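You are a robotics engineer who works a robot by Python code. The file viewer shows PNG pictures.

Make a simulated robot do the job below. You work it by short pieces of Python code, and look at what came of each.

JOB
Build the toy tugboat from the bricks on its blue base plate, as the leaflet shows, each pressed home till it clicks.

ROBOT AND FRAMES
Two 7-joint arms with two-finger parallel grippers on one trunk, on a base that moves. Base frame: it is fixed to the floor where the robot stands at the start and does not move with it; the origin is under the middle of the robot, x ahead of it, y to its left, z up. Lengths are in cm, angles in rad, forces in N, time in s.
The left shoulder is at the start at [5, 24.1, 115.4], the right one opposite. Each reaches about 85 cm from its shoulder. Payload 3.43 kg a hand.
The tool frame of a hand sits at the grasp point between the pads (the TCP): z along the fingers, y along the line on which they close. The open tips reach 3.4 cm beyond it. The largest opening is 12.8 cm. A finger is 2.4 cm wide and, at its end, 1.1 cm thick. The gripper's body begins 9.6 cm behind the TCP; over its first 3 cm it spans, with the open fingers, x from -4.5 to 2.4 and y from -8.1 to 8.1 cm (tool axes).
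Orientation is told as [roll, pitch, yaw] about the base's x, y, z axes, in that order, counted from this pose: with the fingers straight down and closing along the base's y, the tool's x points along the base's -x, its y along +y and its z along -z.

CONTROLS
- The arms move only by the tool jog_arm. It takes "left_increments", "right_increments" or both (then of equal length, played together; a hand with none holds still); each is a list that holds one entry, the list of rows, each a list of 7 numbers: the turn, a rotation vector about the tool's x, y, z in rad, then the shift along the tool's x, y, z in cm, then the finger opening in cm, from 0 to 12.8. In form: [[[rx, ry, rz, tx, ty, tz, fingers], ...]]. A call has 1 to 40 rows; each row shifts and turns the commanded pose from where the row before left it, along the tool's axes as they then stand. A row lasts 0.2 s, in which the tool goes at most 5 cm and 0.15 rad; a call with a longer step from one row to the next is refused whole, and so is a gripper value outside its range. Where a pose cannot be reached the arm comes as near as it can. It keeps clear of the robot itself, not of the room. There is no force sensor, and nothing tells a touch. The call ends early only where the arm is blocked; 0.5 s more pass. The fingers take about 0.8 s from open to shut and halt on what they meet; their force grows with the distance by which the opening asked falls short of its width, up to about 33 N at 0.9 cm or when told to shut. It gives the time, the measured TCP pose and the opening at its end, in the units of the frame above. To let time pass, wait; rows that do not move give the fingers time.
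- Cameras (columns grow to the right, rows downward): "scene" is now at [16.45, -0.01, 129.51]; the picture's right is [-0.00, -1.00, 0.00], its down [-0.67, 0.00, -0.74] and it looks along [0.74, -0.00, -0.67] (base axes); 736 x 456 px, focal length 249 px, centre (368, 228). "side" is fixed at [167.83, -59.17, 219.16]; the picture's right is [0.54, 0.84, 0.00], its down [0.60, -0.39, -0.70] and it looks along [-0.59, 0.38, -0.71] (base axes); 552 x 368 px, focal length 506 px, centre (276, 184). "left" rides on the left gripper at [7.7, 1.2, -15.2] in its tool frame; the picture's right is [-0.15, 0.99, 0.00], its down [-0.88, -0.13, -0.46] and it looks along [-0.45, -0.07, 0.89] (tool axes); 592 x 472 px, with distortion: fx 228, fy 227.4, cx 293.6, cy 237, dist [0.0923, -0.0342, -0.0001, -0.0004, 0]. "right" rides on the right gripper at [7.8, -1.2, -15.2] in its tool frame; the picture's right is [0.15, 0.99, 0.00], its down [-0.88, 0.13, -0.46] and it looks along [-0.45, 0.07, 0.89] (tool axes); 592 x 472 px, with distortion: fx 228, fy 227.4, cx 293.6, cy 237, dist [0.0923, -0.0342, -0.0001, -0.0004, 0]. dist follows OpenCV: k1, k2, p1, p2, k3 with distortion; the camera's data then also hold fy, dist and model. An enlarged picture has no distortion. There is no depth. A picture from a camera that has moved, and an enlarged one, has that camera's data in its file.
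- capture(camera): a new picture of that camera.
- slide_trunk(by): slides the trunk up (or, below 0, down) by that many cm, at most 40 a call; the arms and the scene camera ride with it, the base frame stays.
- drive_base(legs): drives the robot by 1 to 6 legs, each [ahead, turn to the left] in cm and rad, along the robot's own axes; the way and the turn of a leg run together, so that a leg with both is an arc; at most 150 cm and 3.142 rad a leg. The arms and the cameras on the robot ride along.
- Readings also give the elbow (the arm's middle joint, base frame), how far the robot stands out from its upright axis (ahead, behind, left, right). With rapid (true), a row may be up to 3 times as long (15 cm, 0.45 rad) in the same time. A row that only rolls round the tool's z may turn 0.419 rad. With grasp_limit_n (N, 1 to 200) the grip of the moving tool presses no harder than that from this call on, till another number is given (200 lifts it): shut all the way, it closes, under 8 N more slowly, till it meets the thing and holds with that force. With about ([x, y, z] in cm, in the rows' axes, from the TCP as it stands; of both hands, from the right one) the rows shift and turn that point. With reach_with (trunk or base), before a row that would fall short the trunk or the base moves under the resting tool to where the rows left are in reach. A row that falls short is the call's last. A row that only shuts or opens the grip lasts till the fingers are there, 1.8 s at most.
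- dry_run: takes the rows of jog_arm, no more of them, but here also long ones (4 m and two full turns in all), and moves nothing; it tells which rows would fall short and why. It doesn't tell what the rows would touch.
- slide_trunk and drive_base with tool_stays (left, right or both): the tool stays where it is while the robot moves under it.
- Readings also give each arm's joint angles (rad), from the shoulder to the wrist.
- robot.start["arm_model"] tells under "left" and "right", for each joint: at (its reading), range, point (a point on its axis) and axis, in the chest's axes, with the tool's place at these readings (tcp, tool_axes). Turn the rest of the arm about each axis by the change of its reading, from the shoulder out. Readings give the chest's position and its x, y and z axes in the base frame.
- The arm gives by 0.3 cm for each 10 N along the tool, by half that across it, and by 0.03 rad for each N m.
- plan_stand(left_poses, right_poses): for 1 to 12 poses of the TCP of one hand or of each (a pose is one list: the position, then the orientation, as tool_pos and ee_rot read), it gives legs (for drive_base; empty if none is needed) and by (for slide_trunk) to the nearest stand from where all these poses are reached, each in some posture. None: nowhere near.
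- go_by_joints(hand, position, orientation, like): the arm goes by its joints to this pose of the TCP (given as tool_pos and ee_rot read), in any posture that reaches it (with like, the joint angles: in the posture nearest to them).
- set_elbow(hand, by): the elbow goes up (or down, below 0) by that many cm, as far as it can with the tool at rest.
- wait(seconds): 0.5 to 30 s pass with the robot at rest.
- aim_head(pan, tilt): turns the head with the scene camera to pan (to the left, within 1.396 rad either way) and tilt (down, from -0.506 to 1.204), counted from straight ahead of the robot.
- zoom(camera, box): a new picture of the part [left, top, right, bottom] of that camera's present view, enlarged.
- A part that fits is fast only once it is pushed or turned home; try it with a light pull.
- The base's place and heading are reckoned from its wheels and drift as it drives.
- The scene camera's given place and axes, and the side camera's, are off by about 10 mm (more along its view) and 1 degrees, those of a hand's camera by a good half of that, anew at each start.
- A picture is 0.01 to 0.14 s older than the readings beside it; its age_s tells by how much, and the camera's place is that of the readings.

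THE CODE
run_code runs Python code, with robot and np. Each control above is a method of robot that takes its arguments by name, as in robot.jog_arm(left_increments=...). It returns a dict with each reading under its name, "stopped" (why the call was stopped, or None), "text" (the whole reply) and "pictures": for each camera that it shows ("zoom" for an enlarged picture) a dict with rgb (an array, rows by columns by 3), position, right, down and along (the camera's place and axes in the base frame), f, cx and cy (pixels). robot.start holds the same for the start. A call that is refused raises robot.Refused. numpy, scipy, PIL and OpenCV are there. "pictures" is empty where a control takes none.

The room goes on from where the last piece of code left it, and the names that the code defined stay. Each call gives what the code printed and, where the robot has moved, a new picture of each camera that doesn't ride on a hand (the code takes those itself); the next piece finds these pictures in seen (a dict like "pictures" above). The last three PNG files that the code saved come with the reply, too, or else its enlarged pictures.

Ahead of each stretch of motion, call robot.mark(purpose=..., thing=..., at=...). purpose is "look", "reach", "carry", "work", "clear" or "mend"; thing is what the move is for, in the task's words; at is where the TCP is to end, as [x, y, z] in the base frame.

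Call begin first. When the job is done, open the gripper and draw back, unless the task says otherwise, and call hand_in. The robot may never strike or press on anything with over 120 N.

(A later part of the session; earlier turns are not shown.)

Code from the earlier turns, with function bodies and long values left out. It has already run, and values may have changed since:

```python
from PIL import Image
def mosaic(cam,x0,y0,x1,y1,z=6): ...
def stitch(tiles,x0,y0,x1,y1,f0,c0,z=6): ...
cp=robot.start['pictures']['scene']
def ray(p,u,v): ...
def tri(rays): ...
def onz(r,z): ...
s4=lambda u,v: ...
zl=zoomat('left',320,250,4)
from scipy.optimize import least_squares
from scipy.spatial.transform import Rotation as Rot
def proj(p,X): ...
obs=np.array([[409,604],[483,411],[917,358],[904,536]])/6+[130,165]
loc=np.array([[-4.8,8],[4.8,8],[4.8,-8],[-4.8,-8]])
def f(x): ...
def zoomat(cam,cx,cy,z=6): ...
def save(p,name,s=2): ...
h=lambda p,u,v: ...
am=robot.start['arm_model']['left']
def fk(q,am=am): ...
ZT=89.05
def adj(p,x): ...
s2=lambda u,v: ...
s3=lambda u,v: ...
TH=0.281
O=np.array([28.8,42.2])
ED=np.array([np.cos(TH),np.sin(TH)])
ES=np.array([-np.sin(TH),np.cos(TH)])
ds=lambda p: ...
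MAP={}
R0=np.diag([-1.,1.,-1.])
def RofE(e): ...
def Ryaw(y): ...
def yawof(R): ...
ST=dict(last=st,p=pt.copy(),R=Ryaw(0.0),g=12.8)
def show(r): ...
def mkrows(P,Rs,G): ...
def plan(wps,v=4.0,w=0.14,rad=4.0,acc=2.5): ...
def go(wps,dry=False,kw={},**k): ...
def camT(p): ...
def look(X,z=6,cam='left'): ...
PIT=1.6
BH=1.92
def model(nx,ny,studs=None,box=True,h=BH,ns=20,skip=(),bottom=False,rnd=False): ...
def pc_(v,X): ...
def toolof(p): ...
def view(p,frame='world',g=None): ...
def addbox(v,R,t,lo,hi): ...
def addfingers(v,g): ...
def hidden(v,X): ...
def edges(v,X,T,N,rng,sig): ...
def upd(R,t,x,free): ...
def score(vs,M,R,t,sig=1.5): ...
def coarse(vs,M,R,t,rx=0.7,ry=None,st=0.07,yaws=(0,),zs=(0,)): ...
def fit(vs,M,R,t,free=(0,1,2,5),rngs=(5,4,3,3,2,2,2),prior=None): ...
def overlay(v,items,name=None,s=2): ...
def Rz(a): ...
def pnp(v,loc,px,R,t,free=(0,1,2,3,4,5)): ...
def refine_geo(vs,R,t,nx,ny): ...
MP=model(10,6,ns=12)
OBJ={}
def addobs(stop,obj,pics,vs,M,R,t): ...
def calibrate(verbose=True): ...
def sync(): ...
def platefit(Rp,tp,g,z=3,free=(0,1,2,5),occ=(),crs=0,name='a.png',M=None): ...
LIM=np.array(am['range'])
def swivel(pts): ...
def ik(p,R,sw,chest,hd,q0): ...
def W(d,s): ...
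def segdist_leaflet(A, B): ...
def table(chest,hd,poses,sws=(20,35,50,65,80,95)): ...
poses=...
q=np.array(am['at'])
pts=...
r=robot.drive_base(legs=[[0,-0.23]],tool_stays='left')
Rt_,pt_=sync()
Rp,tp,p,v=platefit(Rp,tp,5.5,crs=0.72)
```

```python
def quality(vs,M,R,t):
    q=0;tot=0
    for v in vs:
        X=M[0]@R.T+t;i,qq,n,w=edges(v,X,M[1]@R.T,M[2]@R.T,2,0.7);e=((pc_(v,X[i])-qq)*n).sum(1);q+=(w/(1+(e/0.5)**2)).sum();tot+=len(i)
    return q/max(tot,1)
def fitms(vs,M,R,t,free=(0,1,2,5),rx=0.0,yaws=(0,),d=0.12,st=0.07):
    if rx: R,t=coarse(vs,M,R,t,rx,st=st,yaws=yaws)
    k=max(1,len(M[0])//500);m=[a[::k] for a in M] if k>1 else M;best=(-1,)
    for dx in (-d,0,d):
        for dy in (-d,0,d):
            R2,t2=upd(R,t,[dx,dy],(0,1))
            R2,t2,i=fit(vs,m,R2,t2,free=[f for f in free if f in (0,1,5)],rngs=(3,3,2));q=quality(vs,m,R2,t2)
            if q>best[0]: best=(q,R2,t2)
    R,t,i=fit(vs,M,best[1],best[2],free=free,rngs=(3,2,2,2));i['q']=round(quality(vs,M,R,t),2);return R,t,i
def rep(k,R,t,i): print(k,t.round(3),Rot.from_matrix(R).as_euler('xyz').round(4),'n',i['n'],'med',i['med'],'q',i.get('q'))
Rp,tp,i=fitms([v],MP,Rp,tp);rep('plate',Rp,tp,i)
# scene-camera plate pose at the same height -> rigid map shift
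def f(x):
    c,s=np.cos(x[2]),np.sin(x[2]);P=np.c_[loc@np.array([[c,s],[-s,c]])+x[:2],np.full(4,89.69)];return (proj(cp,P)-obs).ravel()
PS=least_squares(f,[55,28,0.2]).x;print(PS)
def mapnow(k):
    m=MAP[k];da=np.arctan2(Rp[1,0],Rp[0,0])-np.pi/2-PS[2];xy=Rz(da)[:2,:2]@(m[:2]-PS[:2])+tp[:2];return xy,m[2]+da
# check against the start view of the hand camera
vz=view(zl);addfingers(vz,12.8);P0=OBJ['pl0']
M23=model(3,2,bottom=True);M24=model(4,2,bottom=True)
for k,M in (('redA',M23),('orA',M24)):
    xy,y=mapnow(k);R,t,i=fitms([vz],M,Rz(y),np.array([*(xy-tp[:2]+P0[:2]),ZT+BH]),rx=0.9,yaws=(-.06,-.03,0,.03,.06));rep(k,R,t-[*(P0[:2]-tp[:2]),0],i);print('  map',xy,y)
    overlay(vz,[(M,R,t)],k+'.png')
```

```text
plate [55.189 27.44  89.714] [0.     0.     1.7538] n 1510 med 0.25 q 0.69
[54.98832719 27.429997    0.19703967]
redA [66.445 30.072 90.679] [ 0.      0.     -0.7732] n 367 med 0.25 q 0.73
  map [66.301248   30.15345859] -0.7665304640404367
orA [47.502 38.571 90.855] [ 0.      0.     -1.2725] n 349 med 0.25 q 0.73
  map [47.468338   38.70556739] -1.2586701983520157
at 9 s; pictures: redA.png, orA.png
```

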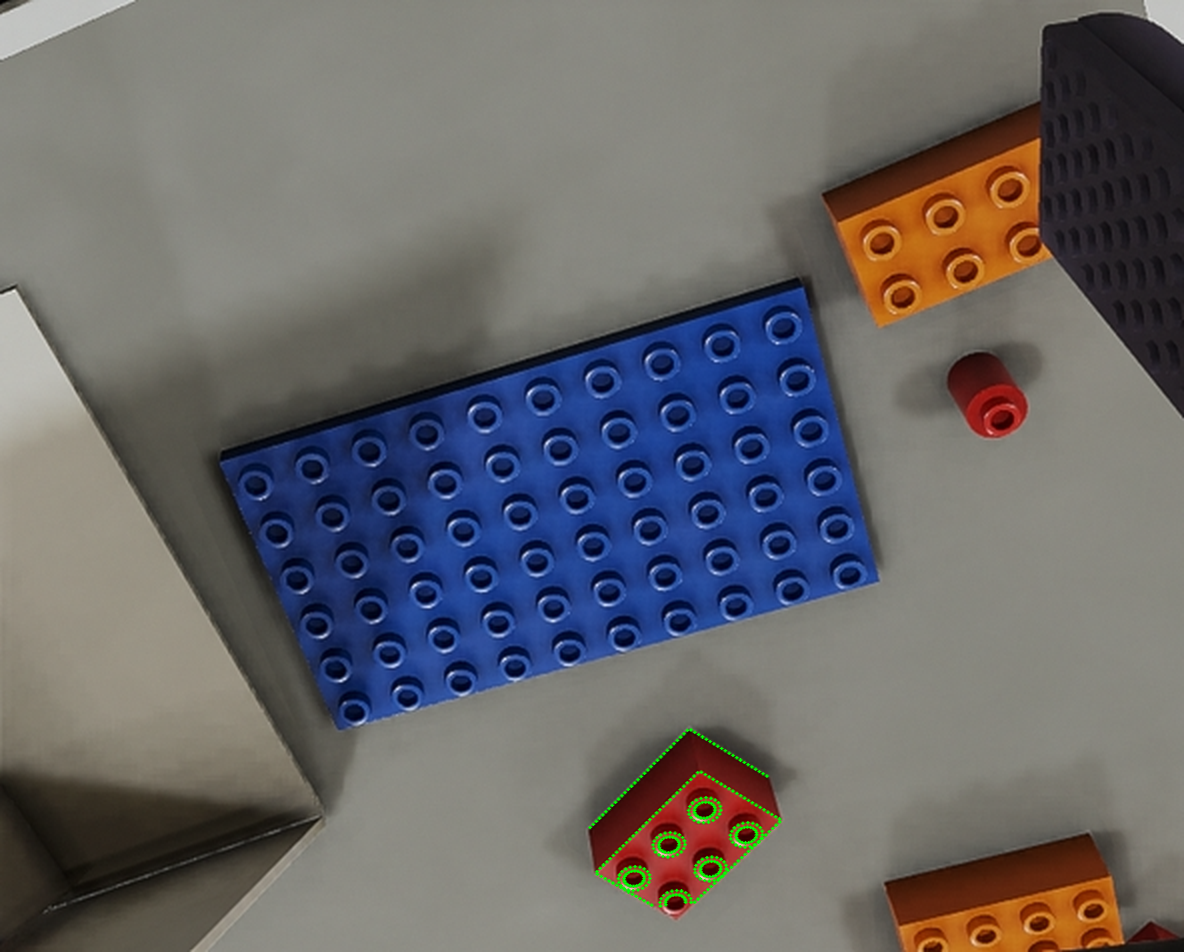

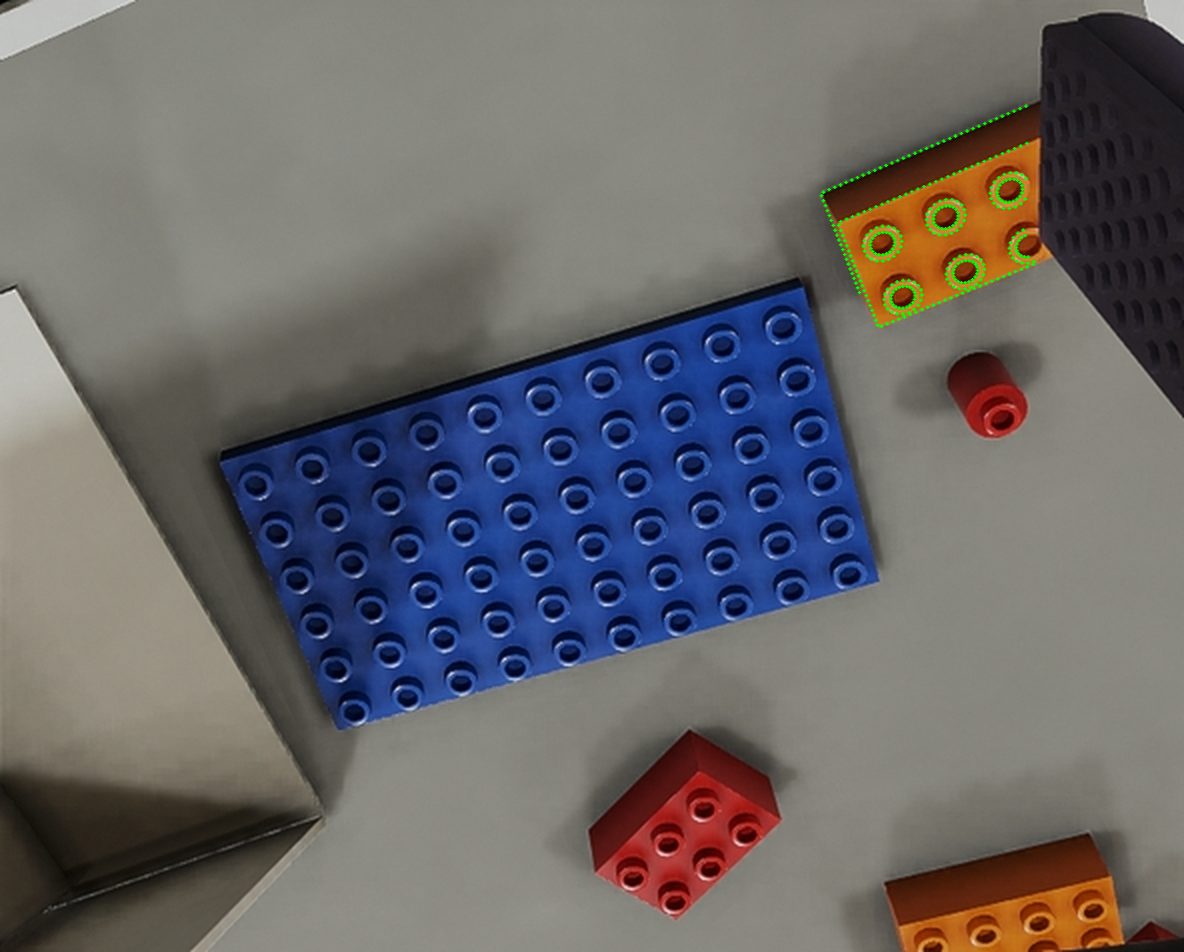

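```python
addobs('h2','pl1',[p],[v],MP,Rp,tp)
robot.mark(purpose='reach',thing='first red 2x3 brick',at=[66.3,30.15,93.1])
r=go([([66.3,30.15,99.5],-0.77,5.5),([66.3,30.15,96.2],-0.77,5.5)])
Rt_,pt_=sync()
def brickfit(k,M,R,t,g,z=5,rx=0.6,free=(0,1,2,5),yaws=(-.03,0,.03),name='a.png'):
    p=look(t,z);v=view(p);addfingers(v,g)
    R,t,i=fitms([v],M,R,t,rx=rx,yaws=yaws,free=free);rep(k,R,t,i)
    if name: overlay(v,[(M,R,t)],name)
    return R,t,p,v
RA,tA,pA,vA=brickfit('redA',M23,Rz(-0.77),np.array([66.3,30.15,ZT+BH]),5.5)
```

```text
t 10.4 pos [66.41, 30.2, 96.19] rot [-0.002, -0.006, -0.766] g 5.5 elb [39.78, 43.87, 123.97] q [-0.682, 1.937, 0.571, 1.59, 1.855, -1.421, -0.227] chest [9.78, -1.4, 115.35] base [9.91, -1.36, -0.323] stop None
   err [ 0.11  0.05 -0.01] rows 7
tool by cam [66.399 30.24  96.182] read [66.41, 30.2, 96.19] cmd [66.3  30.15 96.2 ]
redA [66.135 30.152 90.989] [ 0.      0.     -0.7705] n 365 med 0.25 q 0.69
at 10 s; pictures: scene, side, a.png
```

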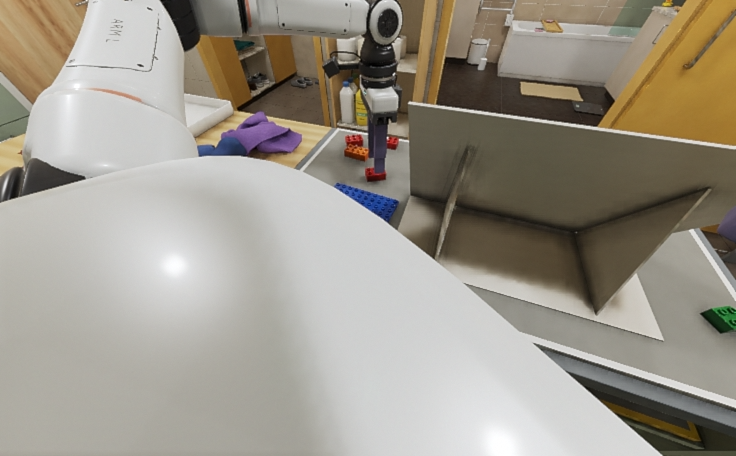

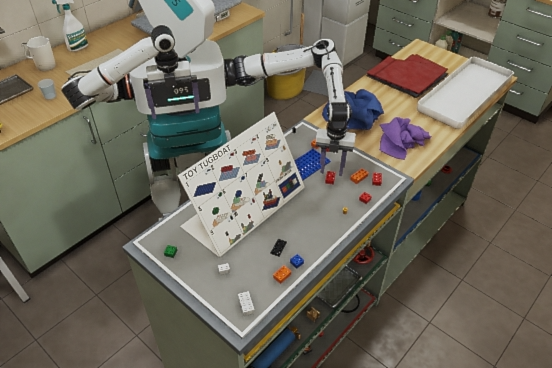

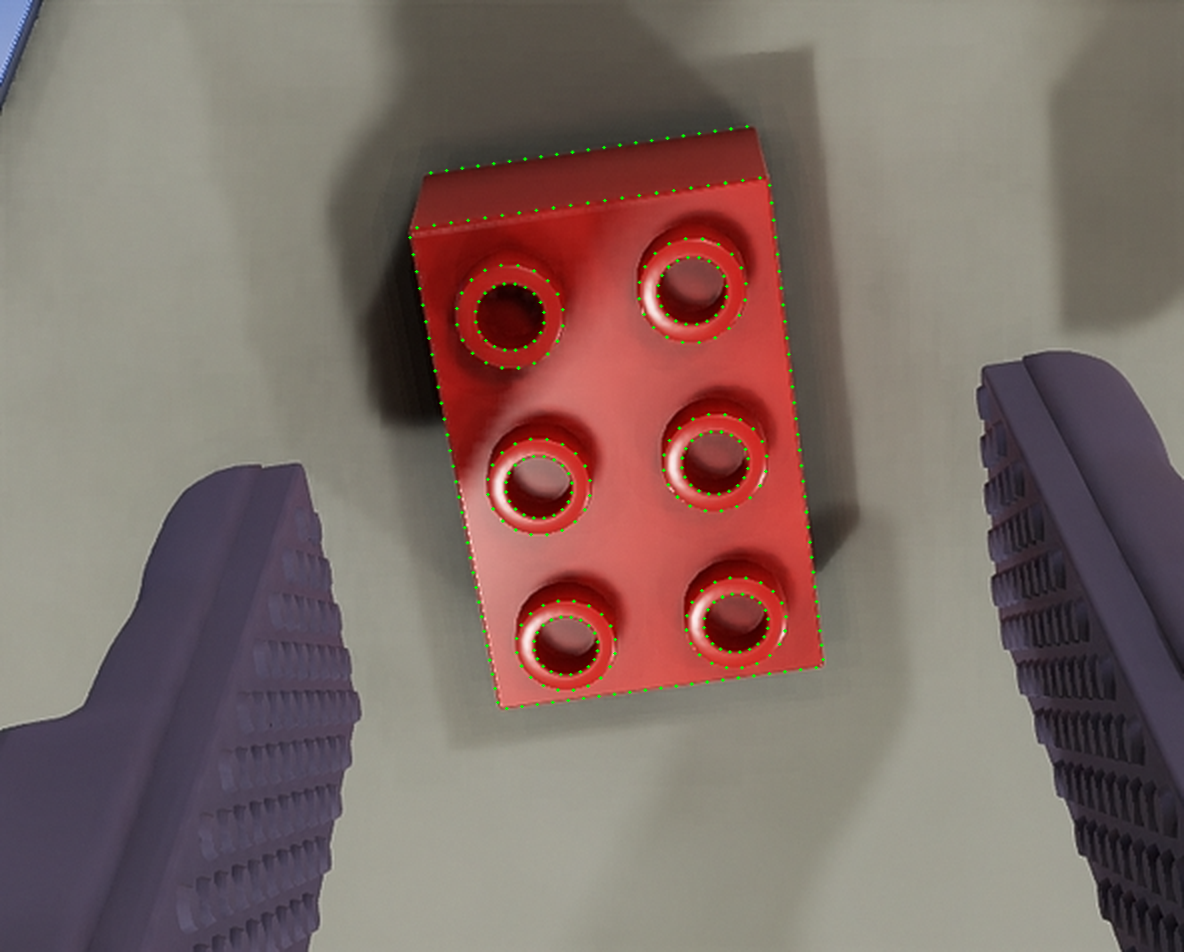

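```python
def rebase():
    r=ST['last'];p=robot.capture(camera='left')['pictures']['left'];Rt,pt=toolof(p)
    y=yawof(Rt);y+=2*np.pi*round((ST['yaw']-y)/(2*np.pi))
    ST.update(p=pt.copy(),R=Rt.copy(),yaw=y);return Rt,pt
def grip(g,n=1,**kw):
    r=robot.jog_arm(left_increments=[[[0,0,0,0,0,0,g]]*n],**kw);ST.update(g=g,last=r);show(r);return r
def cell(i,j,lev,Rp_=None,tp_=None):
    """world point of stud-grid place (i along the boat, j across) at lev cm above the plate's top"""
    return tp+Rp@np.array([(i-4.5)*PIT,(j-2.5)*PIT,lev])
def pyaw(): return np.arctan2(Rp[1,0],Rp[0,0])-np.pi
addobs('hA','redA',[pA],[vA],M23,RA,tA)
ZT=89.07
rebase()
yA=np.arctan2(RA[1,0],RA[0,0])
go([([tA[0],tA[1],95.0],yA,5.5),([tA[0],tA[1],93.2],yA,5.5)],v=2.0,acc=1.5)
grip(0.0)
def heldfit(M,g,t0,R0_=None,z=5,free=range(6),name='a.png',rx=0.35):
    Rt_,pt_=toolof(robot.capture(camera='left')['pictures']['left'])
    p=look(pt_+Rt_@t0,z);v=view(p,'tool');addfingers(v,g)
    R,t,i=fitms([v],M,R0 if R0_ is None else R0_,np.array(t0,float),rx=rx,free=free)
    print('held',t.round(3),'rot',Rot.from_matrix(R0.T@R).as_rotvec().round(4),i['n'],i['med'],i['q'])
    if name: overlay(v,[(M,R,t)],name)
    return R,t,p,v
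Rh,th,ph,vh=heldfit(M23,3.2,[0,0,2.2])
```

```text
t 11.4 pos [66.16, 30.16, 93.22] rot [-0.002, -0.006, -0.766] g 5.5 elb [40.44, 44.31, 122.65] q [-0.735, 1.929, 0.548, 1.611, 1.833, -1.344, -0.213] chest [9.78, -1.41, 115.35] base [9.91, -1.36, -0.323] stop None
   err [0.02 0.01 0.02] rows 4
t 12.6 pos [66.13, 30.12, 93.25] rot [0.0, -0.005, -0.773] g 3.04 elb [40.44, 44.31, 122.65] q [-0.733, 1.929, 0.548, 1.614, 1.833, -1.344, -0.218] chest [9.78, -1.41, 115.34] base [9.91, -1.36, -0.323] stop None
held [ 0.04  -0.017  2.238] rot [ 0.002  -0.0019  0.0036] 345 0.25 0.66
at 13 s; pictures: scene, side, a.png
```

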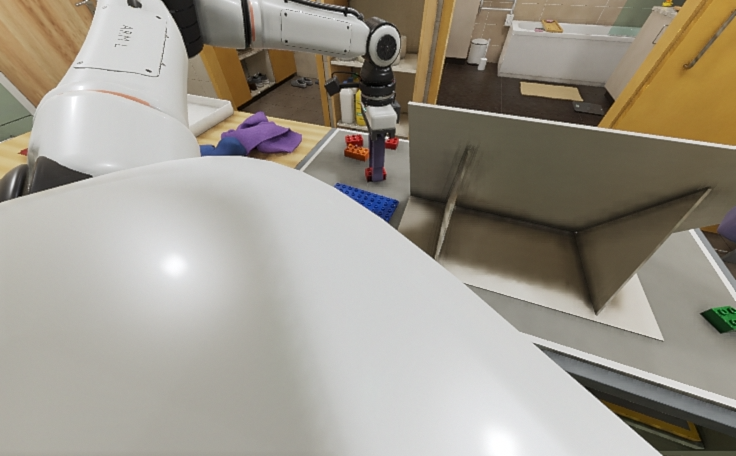

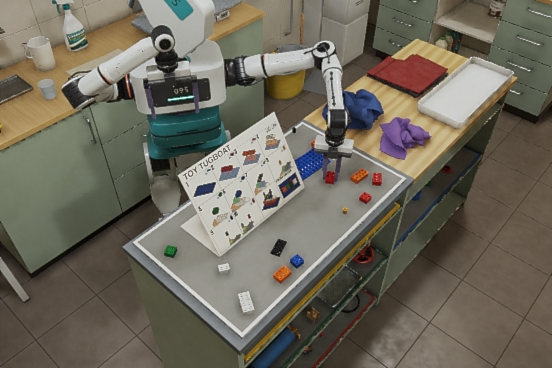

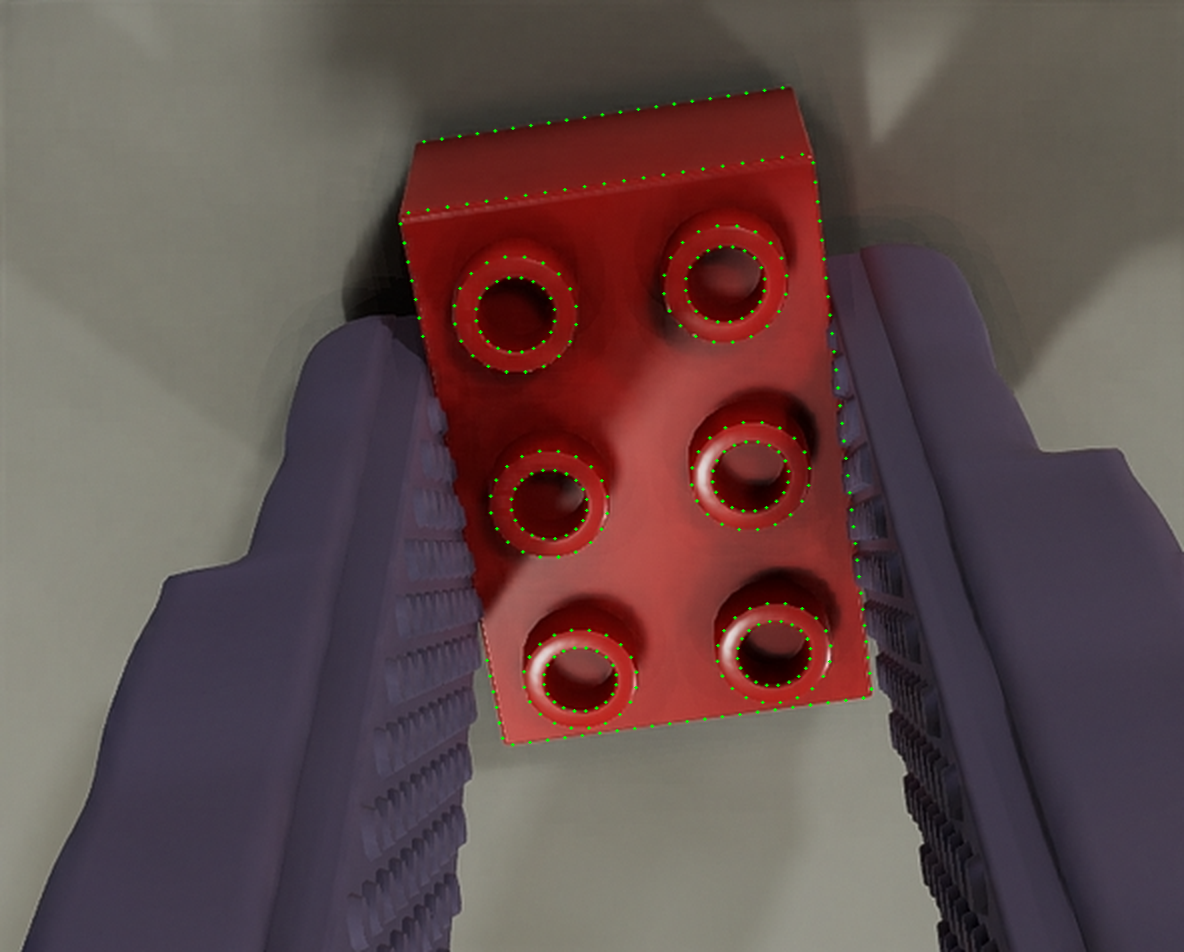

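```python
def target(i,j,lev,Rh,th,h=BH,yawoff=0.0):
    """tool pose that puts the held part's bottom at lev above the plate top, centred at (i,j)"""
    Rb=Rp@Rz(np.pi+yawoff);Rt=Rb@Rh.T;return cell(i,j,lev+h)-Rt@th,Rt
Rh0=R0.copy()
pT,RT=target(3,2.5,0.95,R0,th)
print(pT,yawof(RT))
robot.mark(purpose='carry',thing='first red 2x3 brick',at=list(map(float,pT-[0,0,.95])))
p0=ST['p'].copy()
go([(p0+[0,0,3.6],ST['yaw'],0),(pT+[0,0,1.8],pyaw(),0),(pT,pyaw(),0)],v=3.0,rad=2.0)
sync()
Rh,th,ph,vh=heldfit(M23,3.2,th,rx=0)
Rt_,pt_=toolof(ph)
def heldbox(Rt_,pt_,Rh,th,nx,ny,h=BH): return (Rt_@Rh,pt_+Rt_@th,[-nx*.8-.1,-ny*.8-.1,-h-.1],[nx*.8+.1,ny*.8+.1,.5])
pP=look(tp,2.2);vP=view(pP);addfingers(vP,3.2);addbox(vP,*heldbox(Rt_,pt_,Rh,th,3,2))
Rp2,tp2,i=fitms([vP],MP,Rp,tp,free=range(6));rep('plate',Rp2,tp2,i);overlay(vP,[(MP,Rp2,tp2)],'b.png')
def relpose(Rt_,pt_,Rh,th,Rb,tb,h=BH):
    R=Rb.T@Rt_@Rh;t=Rb.T@(pt_+Rt_@(th+Rh@[0,0,-h])-tb);return t,Rot.from_matrix(R@Rz(np.pi)).as_rotvec()
print(relpose(Rt_,pt_,Rh,th,Rp2,tp2))
```

```text
[55.64999753 25.04463017 94.82195969] -1.3877983195651538
t 14.7 pos [55.62, 24.9, 94.84] rot [0.007, 0.0, -1.389] g 3.04 elb [35.77, 48.09, 118.89] q [-0.515, 1.695, 0.562, 2.105, 1.679, -1.55, -0.466] chest [9.89, -1.44, 115.5] base [9.91, -1.36, -0.323] stop None
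   err [-0.03 -0.14  0.02] rows 9
tool by cam [55.663 25.06  94.788] read [55.62, 24.9, 94.84] cmd [55.65  25.045 94.822]
held [ 0.045 -0.019  2.227] rot [-0.0044  0.0029  0.0009] 346 0.26 0.62
plate [55.346 27.638 89.669] [ 0.0033 -0.0009  1.7528] n 995 med 0.25 q 0.75
(array([-2.53722428,  0.16246388,  0.97287859]), array([-0.00428213, -0.00307264, -0.00011385]))
at 15 s; pictures: scene, side, a.png, b.png
```

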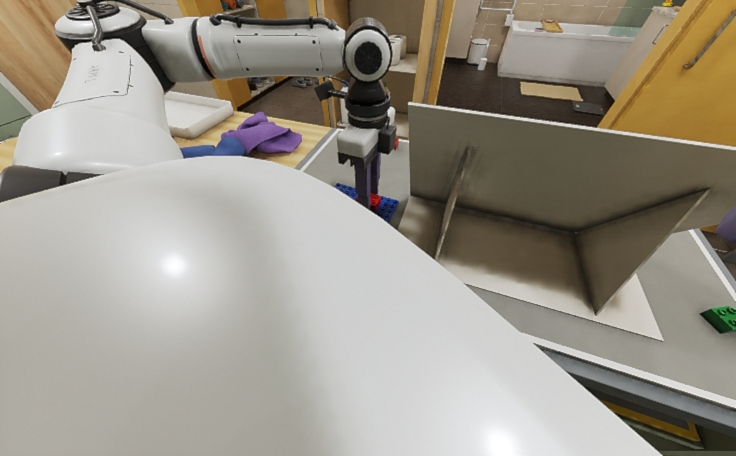

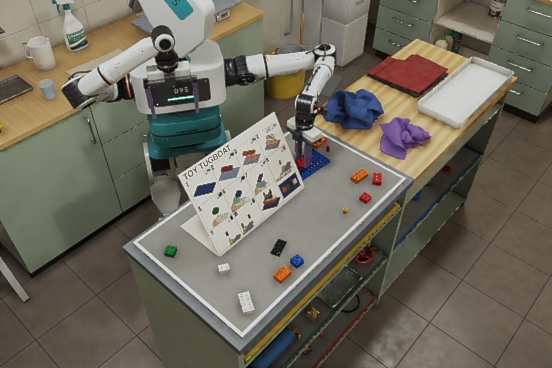

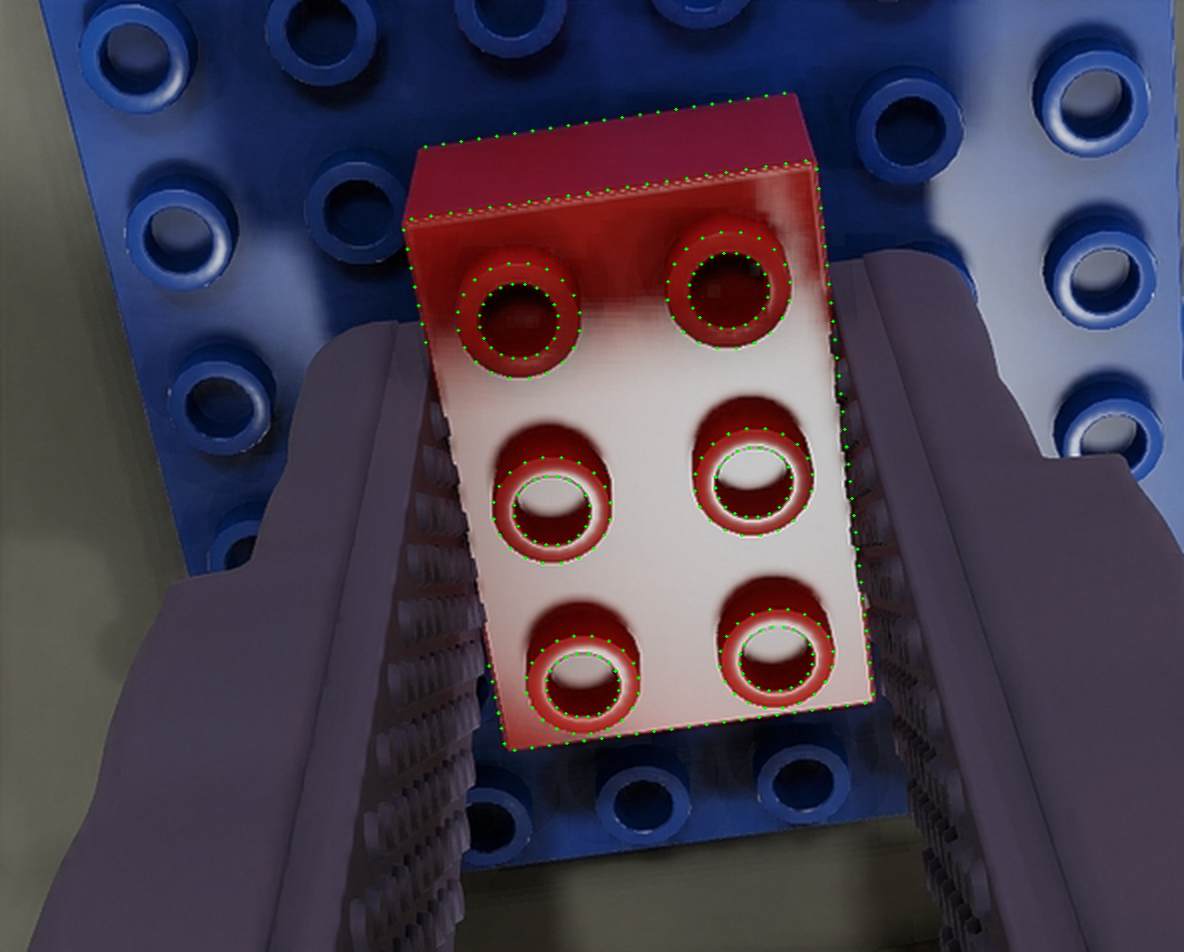

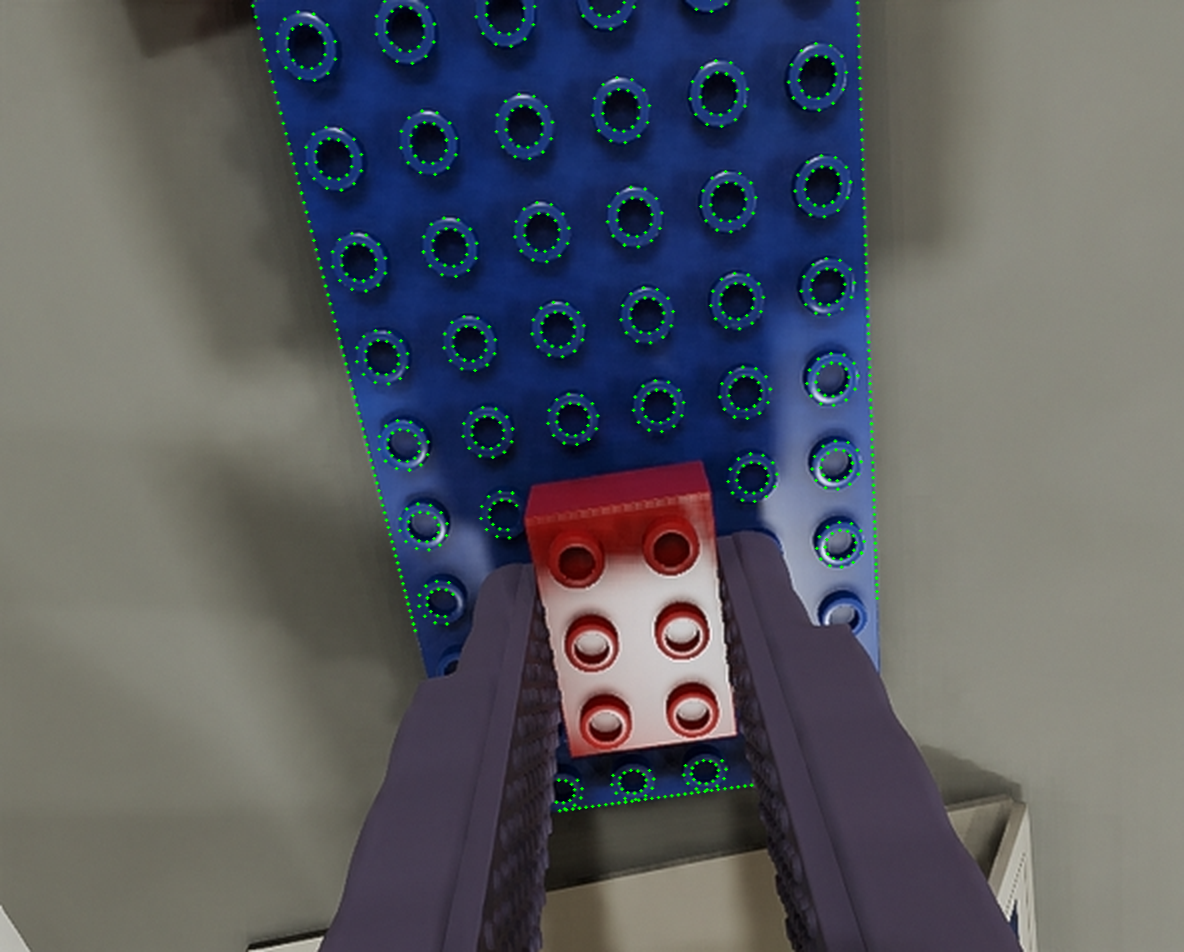

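```python
PLACED=[]  # (name, i, j, top level, nx, ny, model, yaw in plate frame, height)
def scene_model(free_fn=None,plate=True):
    P,T,N=([MP[0]],[MP[1]],[MP[2]]) if plate else ([],[],[])
    for nm,i,j,top,nx,ny,M,yo,h in PLACED:
        R=Rz(yo);t=np.array([(i-4.5)*PIT,(j-2.5)*PIT,top]);P.append(M[0]@R.T+t);T.append(M[1]@R.T);N.append(M[2]@R.T)
    return np.vstack(P),np.vstack(T),np.vstack(N)
def addplaced(v,Rb,tb):
    for nm,i,j,top,nx,ny,M,yo,h in PLACED:
        e=0.04;addbox(v,Rb@Rz(yo),tb+Rb@[(i-4.5)*PIT,(j-2.5)*PIT,top],[-nx*.8+e,-ny*.8+e,-h],[nx*.8-e,ny*.8-e,-0.02])
H={}
def measure(i,j,lev,names=('a.png','b.png'),zw=2.2,zh=5,ms=True,hfree=range(6),rx=0):
    """held part against the model so far; returns its bottom centre's offset from the goal, in the plate frame"""
    global Rp,tp
    Rt_,pt_=toolof(robot.capture(camera='left')['pictures']['left']);g=ST['last']['left_grip_width']+0.12
    ph=look(pt_+Rt_@H['t'],zh);pP=look(0.5*(tp+[0,0,lev])+0.5*(pt_+Rt_@H['t']),zw)
    vs=[view(p,'tool') for p in (ph,pP)]
    for v in vs: addfingers(v,g)
    R,t,ih=fitms(vs[:1],H['M'],H['R'],H['t'],free=hfree,rx=rx) if ms else fit(vs[:1],H['M'],H['R'],H['t'],free=hfree)
    H.update(R=R,t=t)
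    vs=[view(p) for p in (ph,pP)];SM=scene_model()
    for v in vs: addfingers(v,g);addbox(v,*heldbox(Rt_,pt_,R,t,H['nx'],H['ny'],H['h']));addplaced(v,Rp,tp)
    Rb,tb,ip=fitms(vs,SM,Rp,tp,free=range(6));Rp=Rz(np.arctan2(Rb[1,0],Rb[0,0]));tp=tb
    Rr=Rb.T@Rt_@R@Rz(np.pi+H.get('yo',0)).T;tr=Rb.T@(pt_+Rt_@(t+R@[0,0,-H['h']])-tb)-[(i-4.5)*PIT,(j-2.5)*PIT,lev];rv=Rot.from_matrix(Rr).as_rotvec()
    print('held',t.round(3),Rot.from_matrix(R0.T@R).as_rotvec().round(3),ih['n'],ih.get('q'),'| plate',tb.round(2),Rot.from_matrix(Rb).as_euler('xyz').round(3),ip['n'],ip['q'])
    print('OFFSET',tr.round(3),'rot',rv.round(4))
    for v,nm in zip(vs,names):
        if nm:
            im=overlay(v,[(SM,Rb,tb)]);v2=dict(v,occ=[]);addfingers(v2,g);im2=overlay(v2,[(H['M'],Rt_@R,pt_+Rt_@t)])
            base=overlay(v,[]);m=(im2!=base).any(-1);im[m]=(0,255,255);Image.fromarray(im).save(nm)
    H.update(off=tr,rv=rv,views=(ph,pP),vs=vs,Rb=Rb,tb=tb);return tr,rv
def nudge(d,dyaw=0.0,g=None,n=None,rv=None,kw={}):
    """shift by d in the plate frame"""
    g=ST['g'] if g is None else g;d=np.array(d,float);n=n or max(1,int(np.ceil(np.linalg.norm(d)/0.6)))
    w=Rp@(np.array([0,0,dyaw]) if rv is None else np.array(rv))
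    P=[ST['p']+Rp@d*(k+1)/n for k in range(n)];Rs=[Rot.from_rotvec(w*(k+1)/n).as_matrix()@ST['R'] for k in range(n)]
    r=robot.jog_arm(left_increments=[mkrows(P,Rs,[g]*n)],**kw);ST.update(p=P[-1],R=Rs[-1],g=g,last=r,yaw=ST['yaw']+w[2]);show(r)
    print('   err',(np.array(r['left_tool_pos'])-ST['p']).round(2));return r
H.update(M=M23,R=Rh,t=th,nx=3,ny=2,h=BH,yo=0)
off,rv=measure(3,2.5,0,names=(None,None))
nudge([-off[0],-off[1],0.55-off[2]])
off,rv=measure(3,2.5,0,names=('a.png',None))
```

```text
held [ 0.049 -0.016  2.218] [-0.001  0.004  0.002] 326 0.64 | plate [55.35 27.64 89.67] [ 0.    -0.001  1.753] 1187 0.73
OFFSET [-0.13   0.15   0.982] rot [-0.0047 -0.0038  0.001 ]
t 15.2 pos [55.74, 25.12, 94.45] rot [0.007, -0.001, -1.389] g 3.04 elb [35.65, 47.48, 118.43] q [-0.518, 1.686, 0.553, 2.1, 1.669, -1.543, -0.475] chest [9.9, -1.43, 115.5] base [9.91, -1.36, -0.323] stop None
   err [-0.03 -0.08  0.06]
held [ 0.046 -0.018  2.224] [-0.002  0.004  0.001] 329 0.65 | plate [55.3  27.56 89.64] [0.    0.001 1.755] 1252 0.73
OFFSET [ 0.07  -0.008  0.552] rot [-0.0038 -0.0033  0.001 ]
at 15 s; pictures: scene, side, a.png
```

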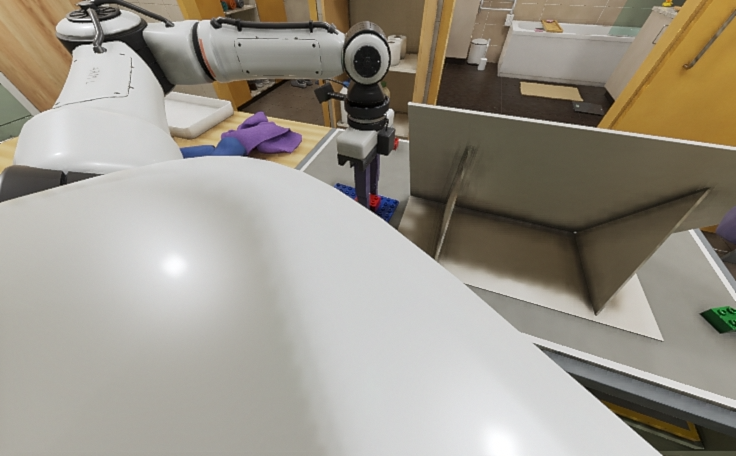

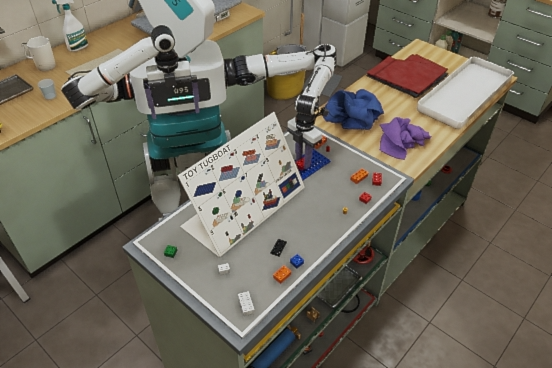

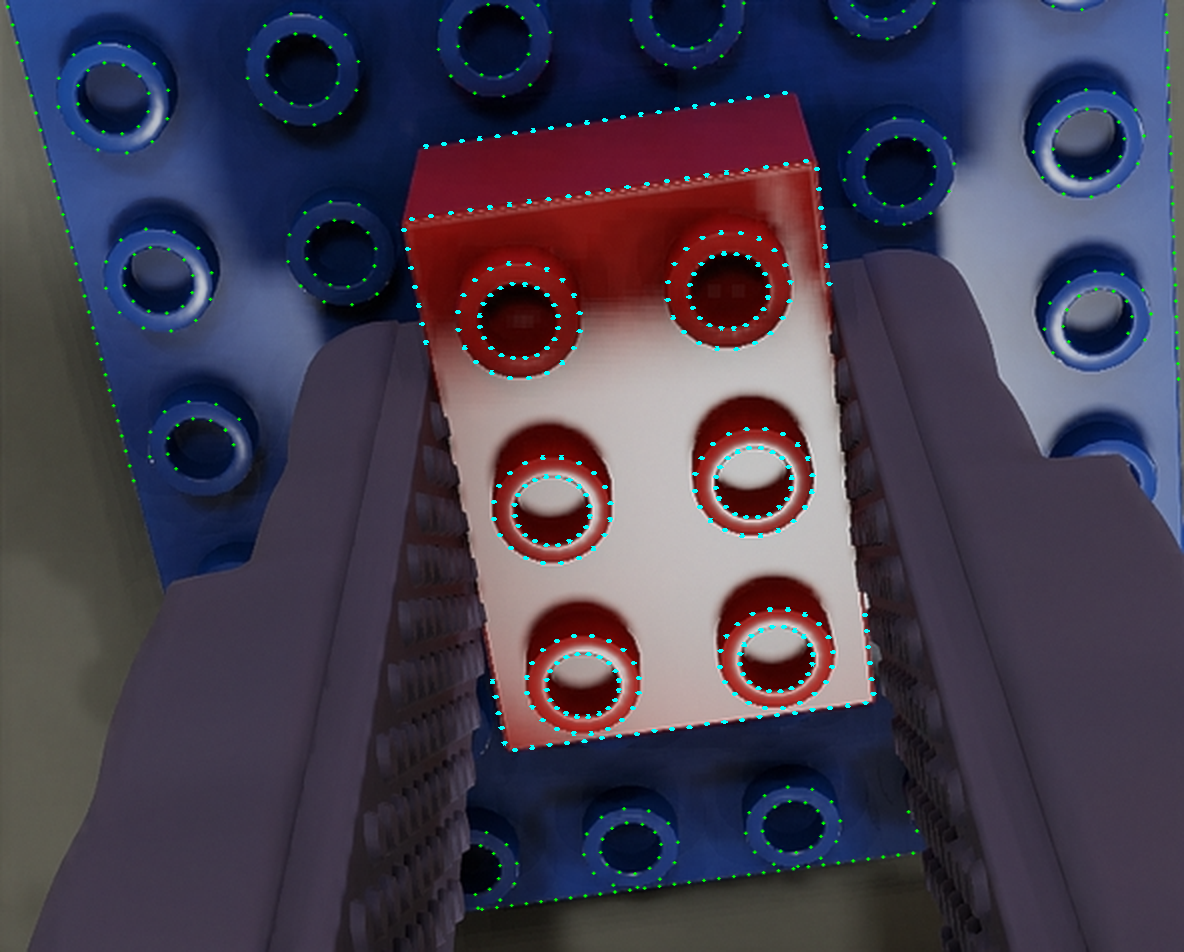

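```python
robot.mark(purpose='work',thing='first red 2x3 brick',at=list(map(float,ST['p']-[0,0,.55])))
def seq(steps,g=None,kw={}):
    """consecutive shifts (plate frame), one row each"""
    g=ST['g'] if g is None else g;P=[];p=ST['p']
    for d in steps: p=p+Rp@np.array(d,float);P.append(p)
    r=robot.jog_arm(left_increments=[mkrows(P,[ST['R']]*len(P),[g]*len(P))],**kw);ST.update(p=P[-1],g=g,last=r);show(r)
    print('   err',(np.array(r['left_tool_pos'])-ST['p']).round(2));return r
seq([[-0.06,0,-0.15],[0,0,-0.25],[0,0,-0.3],[0,0,-0.3]])
off,rv=measure(3,2.5,0,names=('a.png',None))
```

```text
t 16.2 pos [55.75, 25.13, 94.39] rot [0.007, -0.005, -1.389] g 3.04 elb [35.78, 47.49, 118.49] q [-0.525, 1.691, 0.548, 2.094, 1.667, -1.529, -0.48] chest [9.64, -1.4, 115.3] base [9.91, -1.36, -0.323] stop None
   err [-0.03 -0.01  1.  ]
held [ 0.046 -0.017  2.225] [-0.002  0.004  0.001] 328 0.66 | plate [55.37 27.53 89.6 ] [ 0.    -0.     1.754] 1247 0.72
OFFSET [-0.031 -0.073  0.401] rot [-0.0058 -0.0003 -0.0013]
at 16 s; pictures: scene, side, a.png
```

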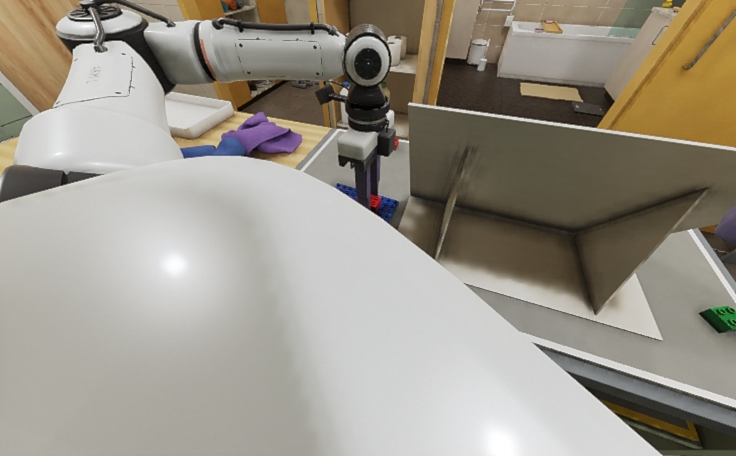

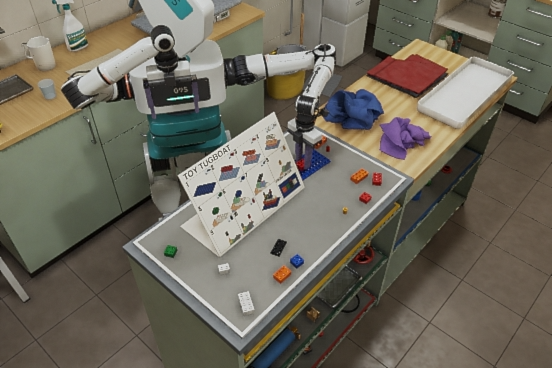

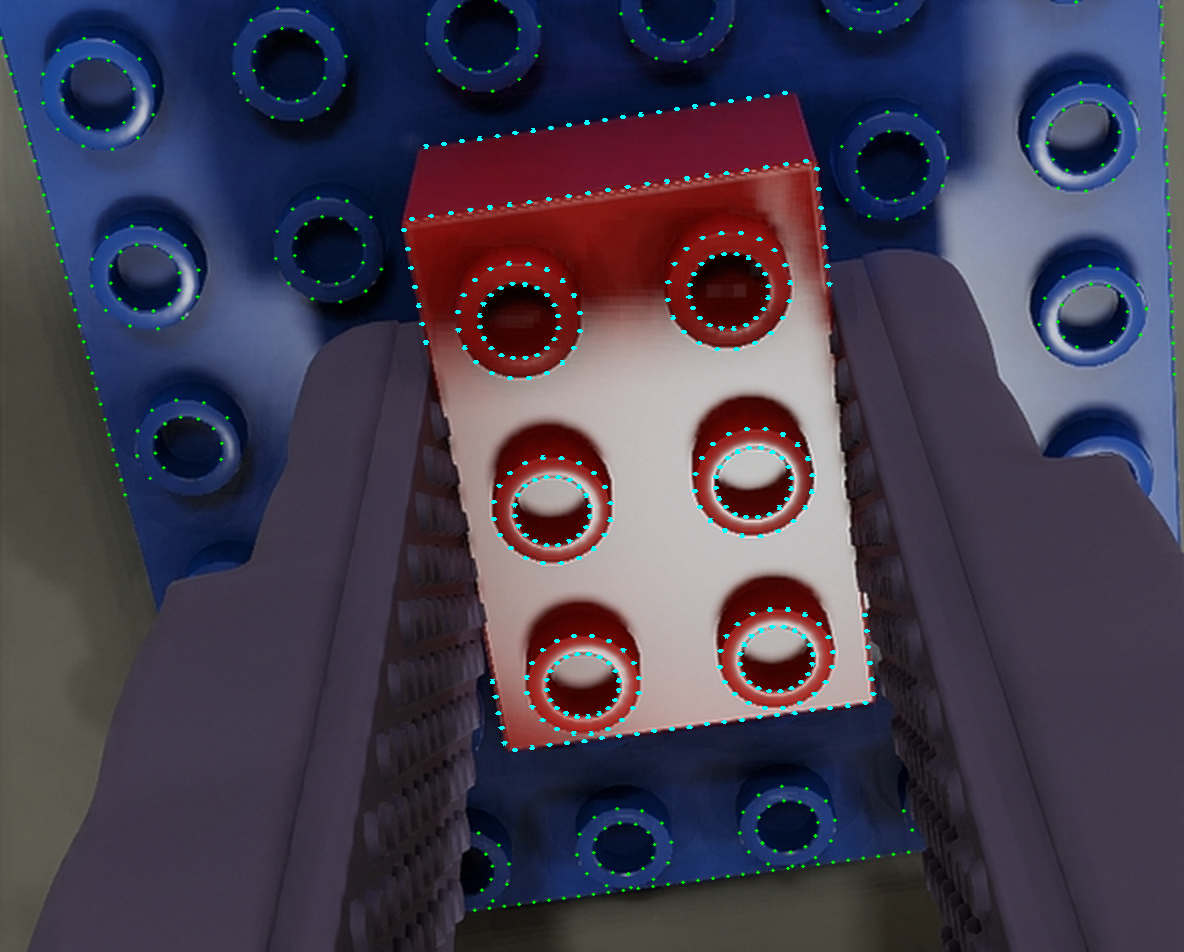

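```python
print(ST['last']['chest axes'])
seq([[0,0,0.45],[0.01,0.03,0.3]])
off,rv=measure(3,2.5,0,names=(None,None))
print(ST['last']['chest axes'])
```

```text
[[0.9476, -0.3194, 0.0012], [0.3194, 0.9476, 0.0011], [-0.0015, -0.0006, 1.0]]
t 16.9 pos [55.74, 25.14, 94.39] rot [0.008, -0.004, -1.387] g 3.04 elb [35.74, 47.63, 118.76] q [-0.518, 1.688, 0.548, 2.098, 1.667, -1.536, -0.475] chest [9.85, -1.41, 115.36] base [9.91, -1.36, -0.323] stop None
   err [-0.01 -0.    0.25]
held [ 0.045 -0.018  2.226] [-0.003  0.003  0.001] 327 0.66 | plate [55.35 27.54 89.61] [-0.001  0.     1.755] 1245 0.73
OFFSET [-0.02  -0.066  0.396] rot [-0.0035 -0.0008  0.0002]
[[0.9476, -0.3196, 0.0], [0.3196, 0.9476, 0.0002], [0.0, -0.0002, 1.0]]
at 17 s; pictures: scene, side, 118_zoom.png, 120_zoom.png
```

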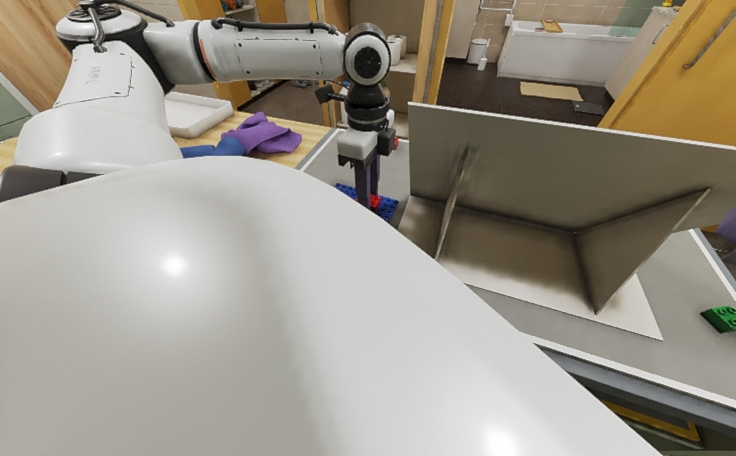

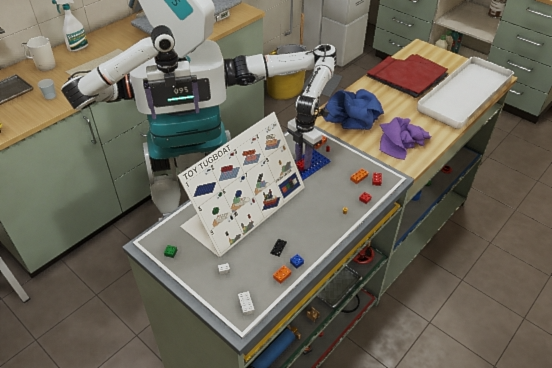

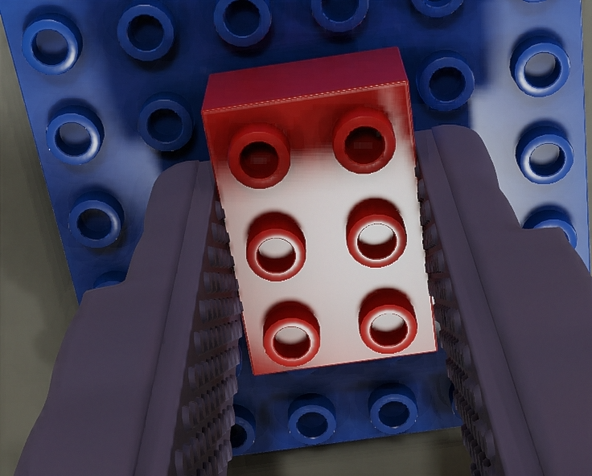

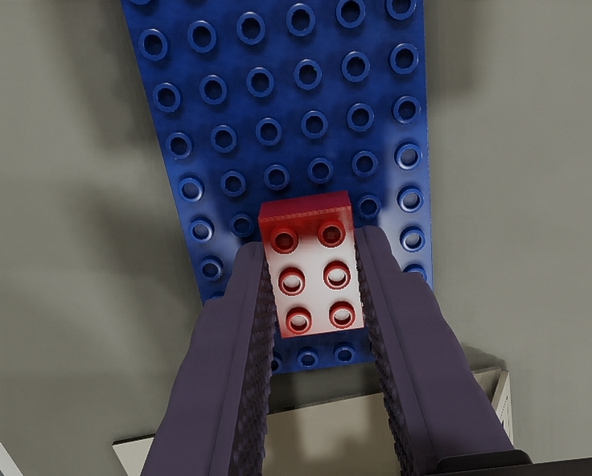

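```python
seq([[0.01,0.04,0.15],[0.0,0.03,0.0],[0,0,-0.2],[0,0,-0.2]])
off,rv=measure(3,2.5,0,names=('a.png',None))
```

```text
t 17.7 pos [55.8, 25.2, 94.23] rot [0.009, -0.002, -1.387] g 3.04 elb [35.79, 47.81, 118.45] q [-0.52, 1.689, 0.545, 2.101, 1.663, -1.532, -0.471] chest [9.83, -1.39, 115.4] base [9.91, -1.36, -0.323] stop None
   err [0.12 0.06 0.34]
held [ 0.048 -0.017  2.221] [-0.002  0.004  0.001] 328 0.66 | plate [55.37 27.53 89.73] [0.001 0.    1.755] 1217 0.73
OFFSET [-0.019  0.016  0.305] rot [-0.0048 -0.0024 -0.0005]
at 18 s; pictures: scene, side, a.png
```

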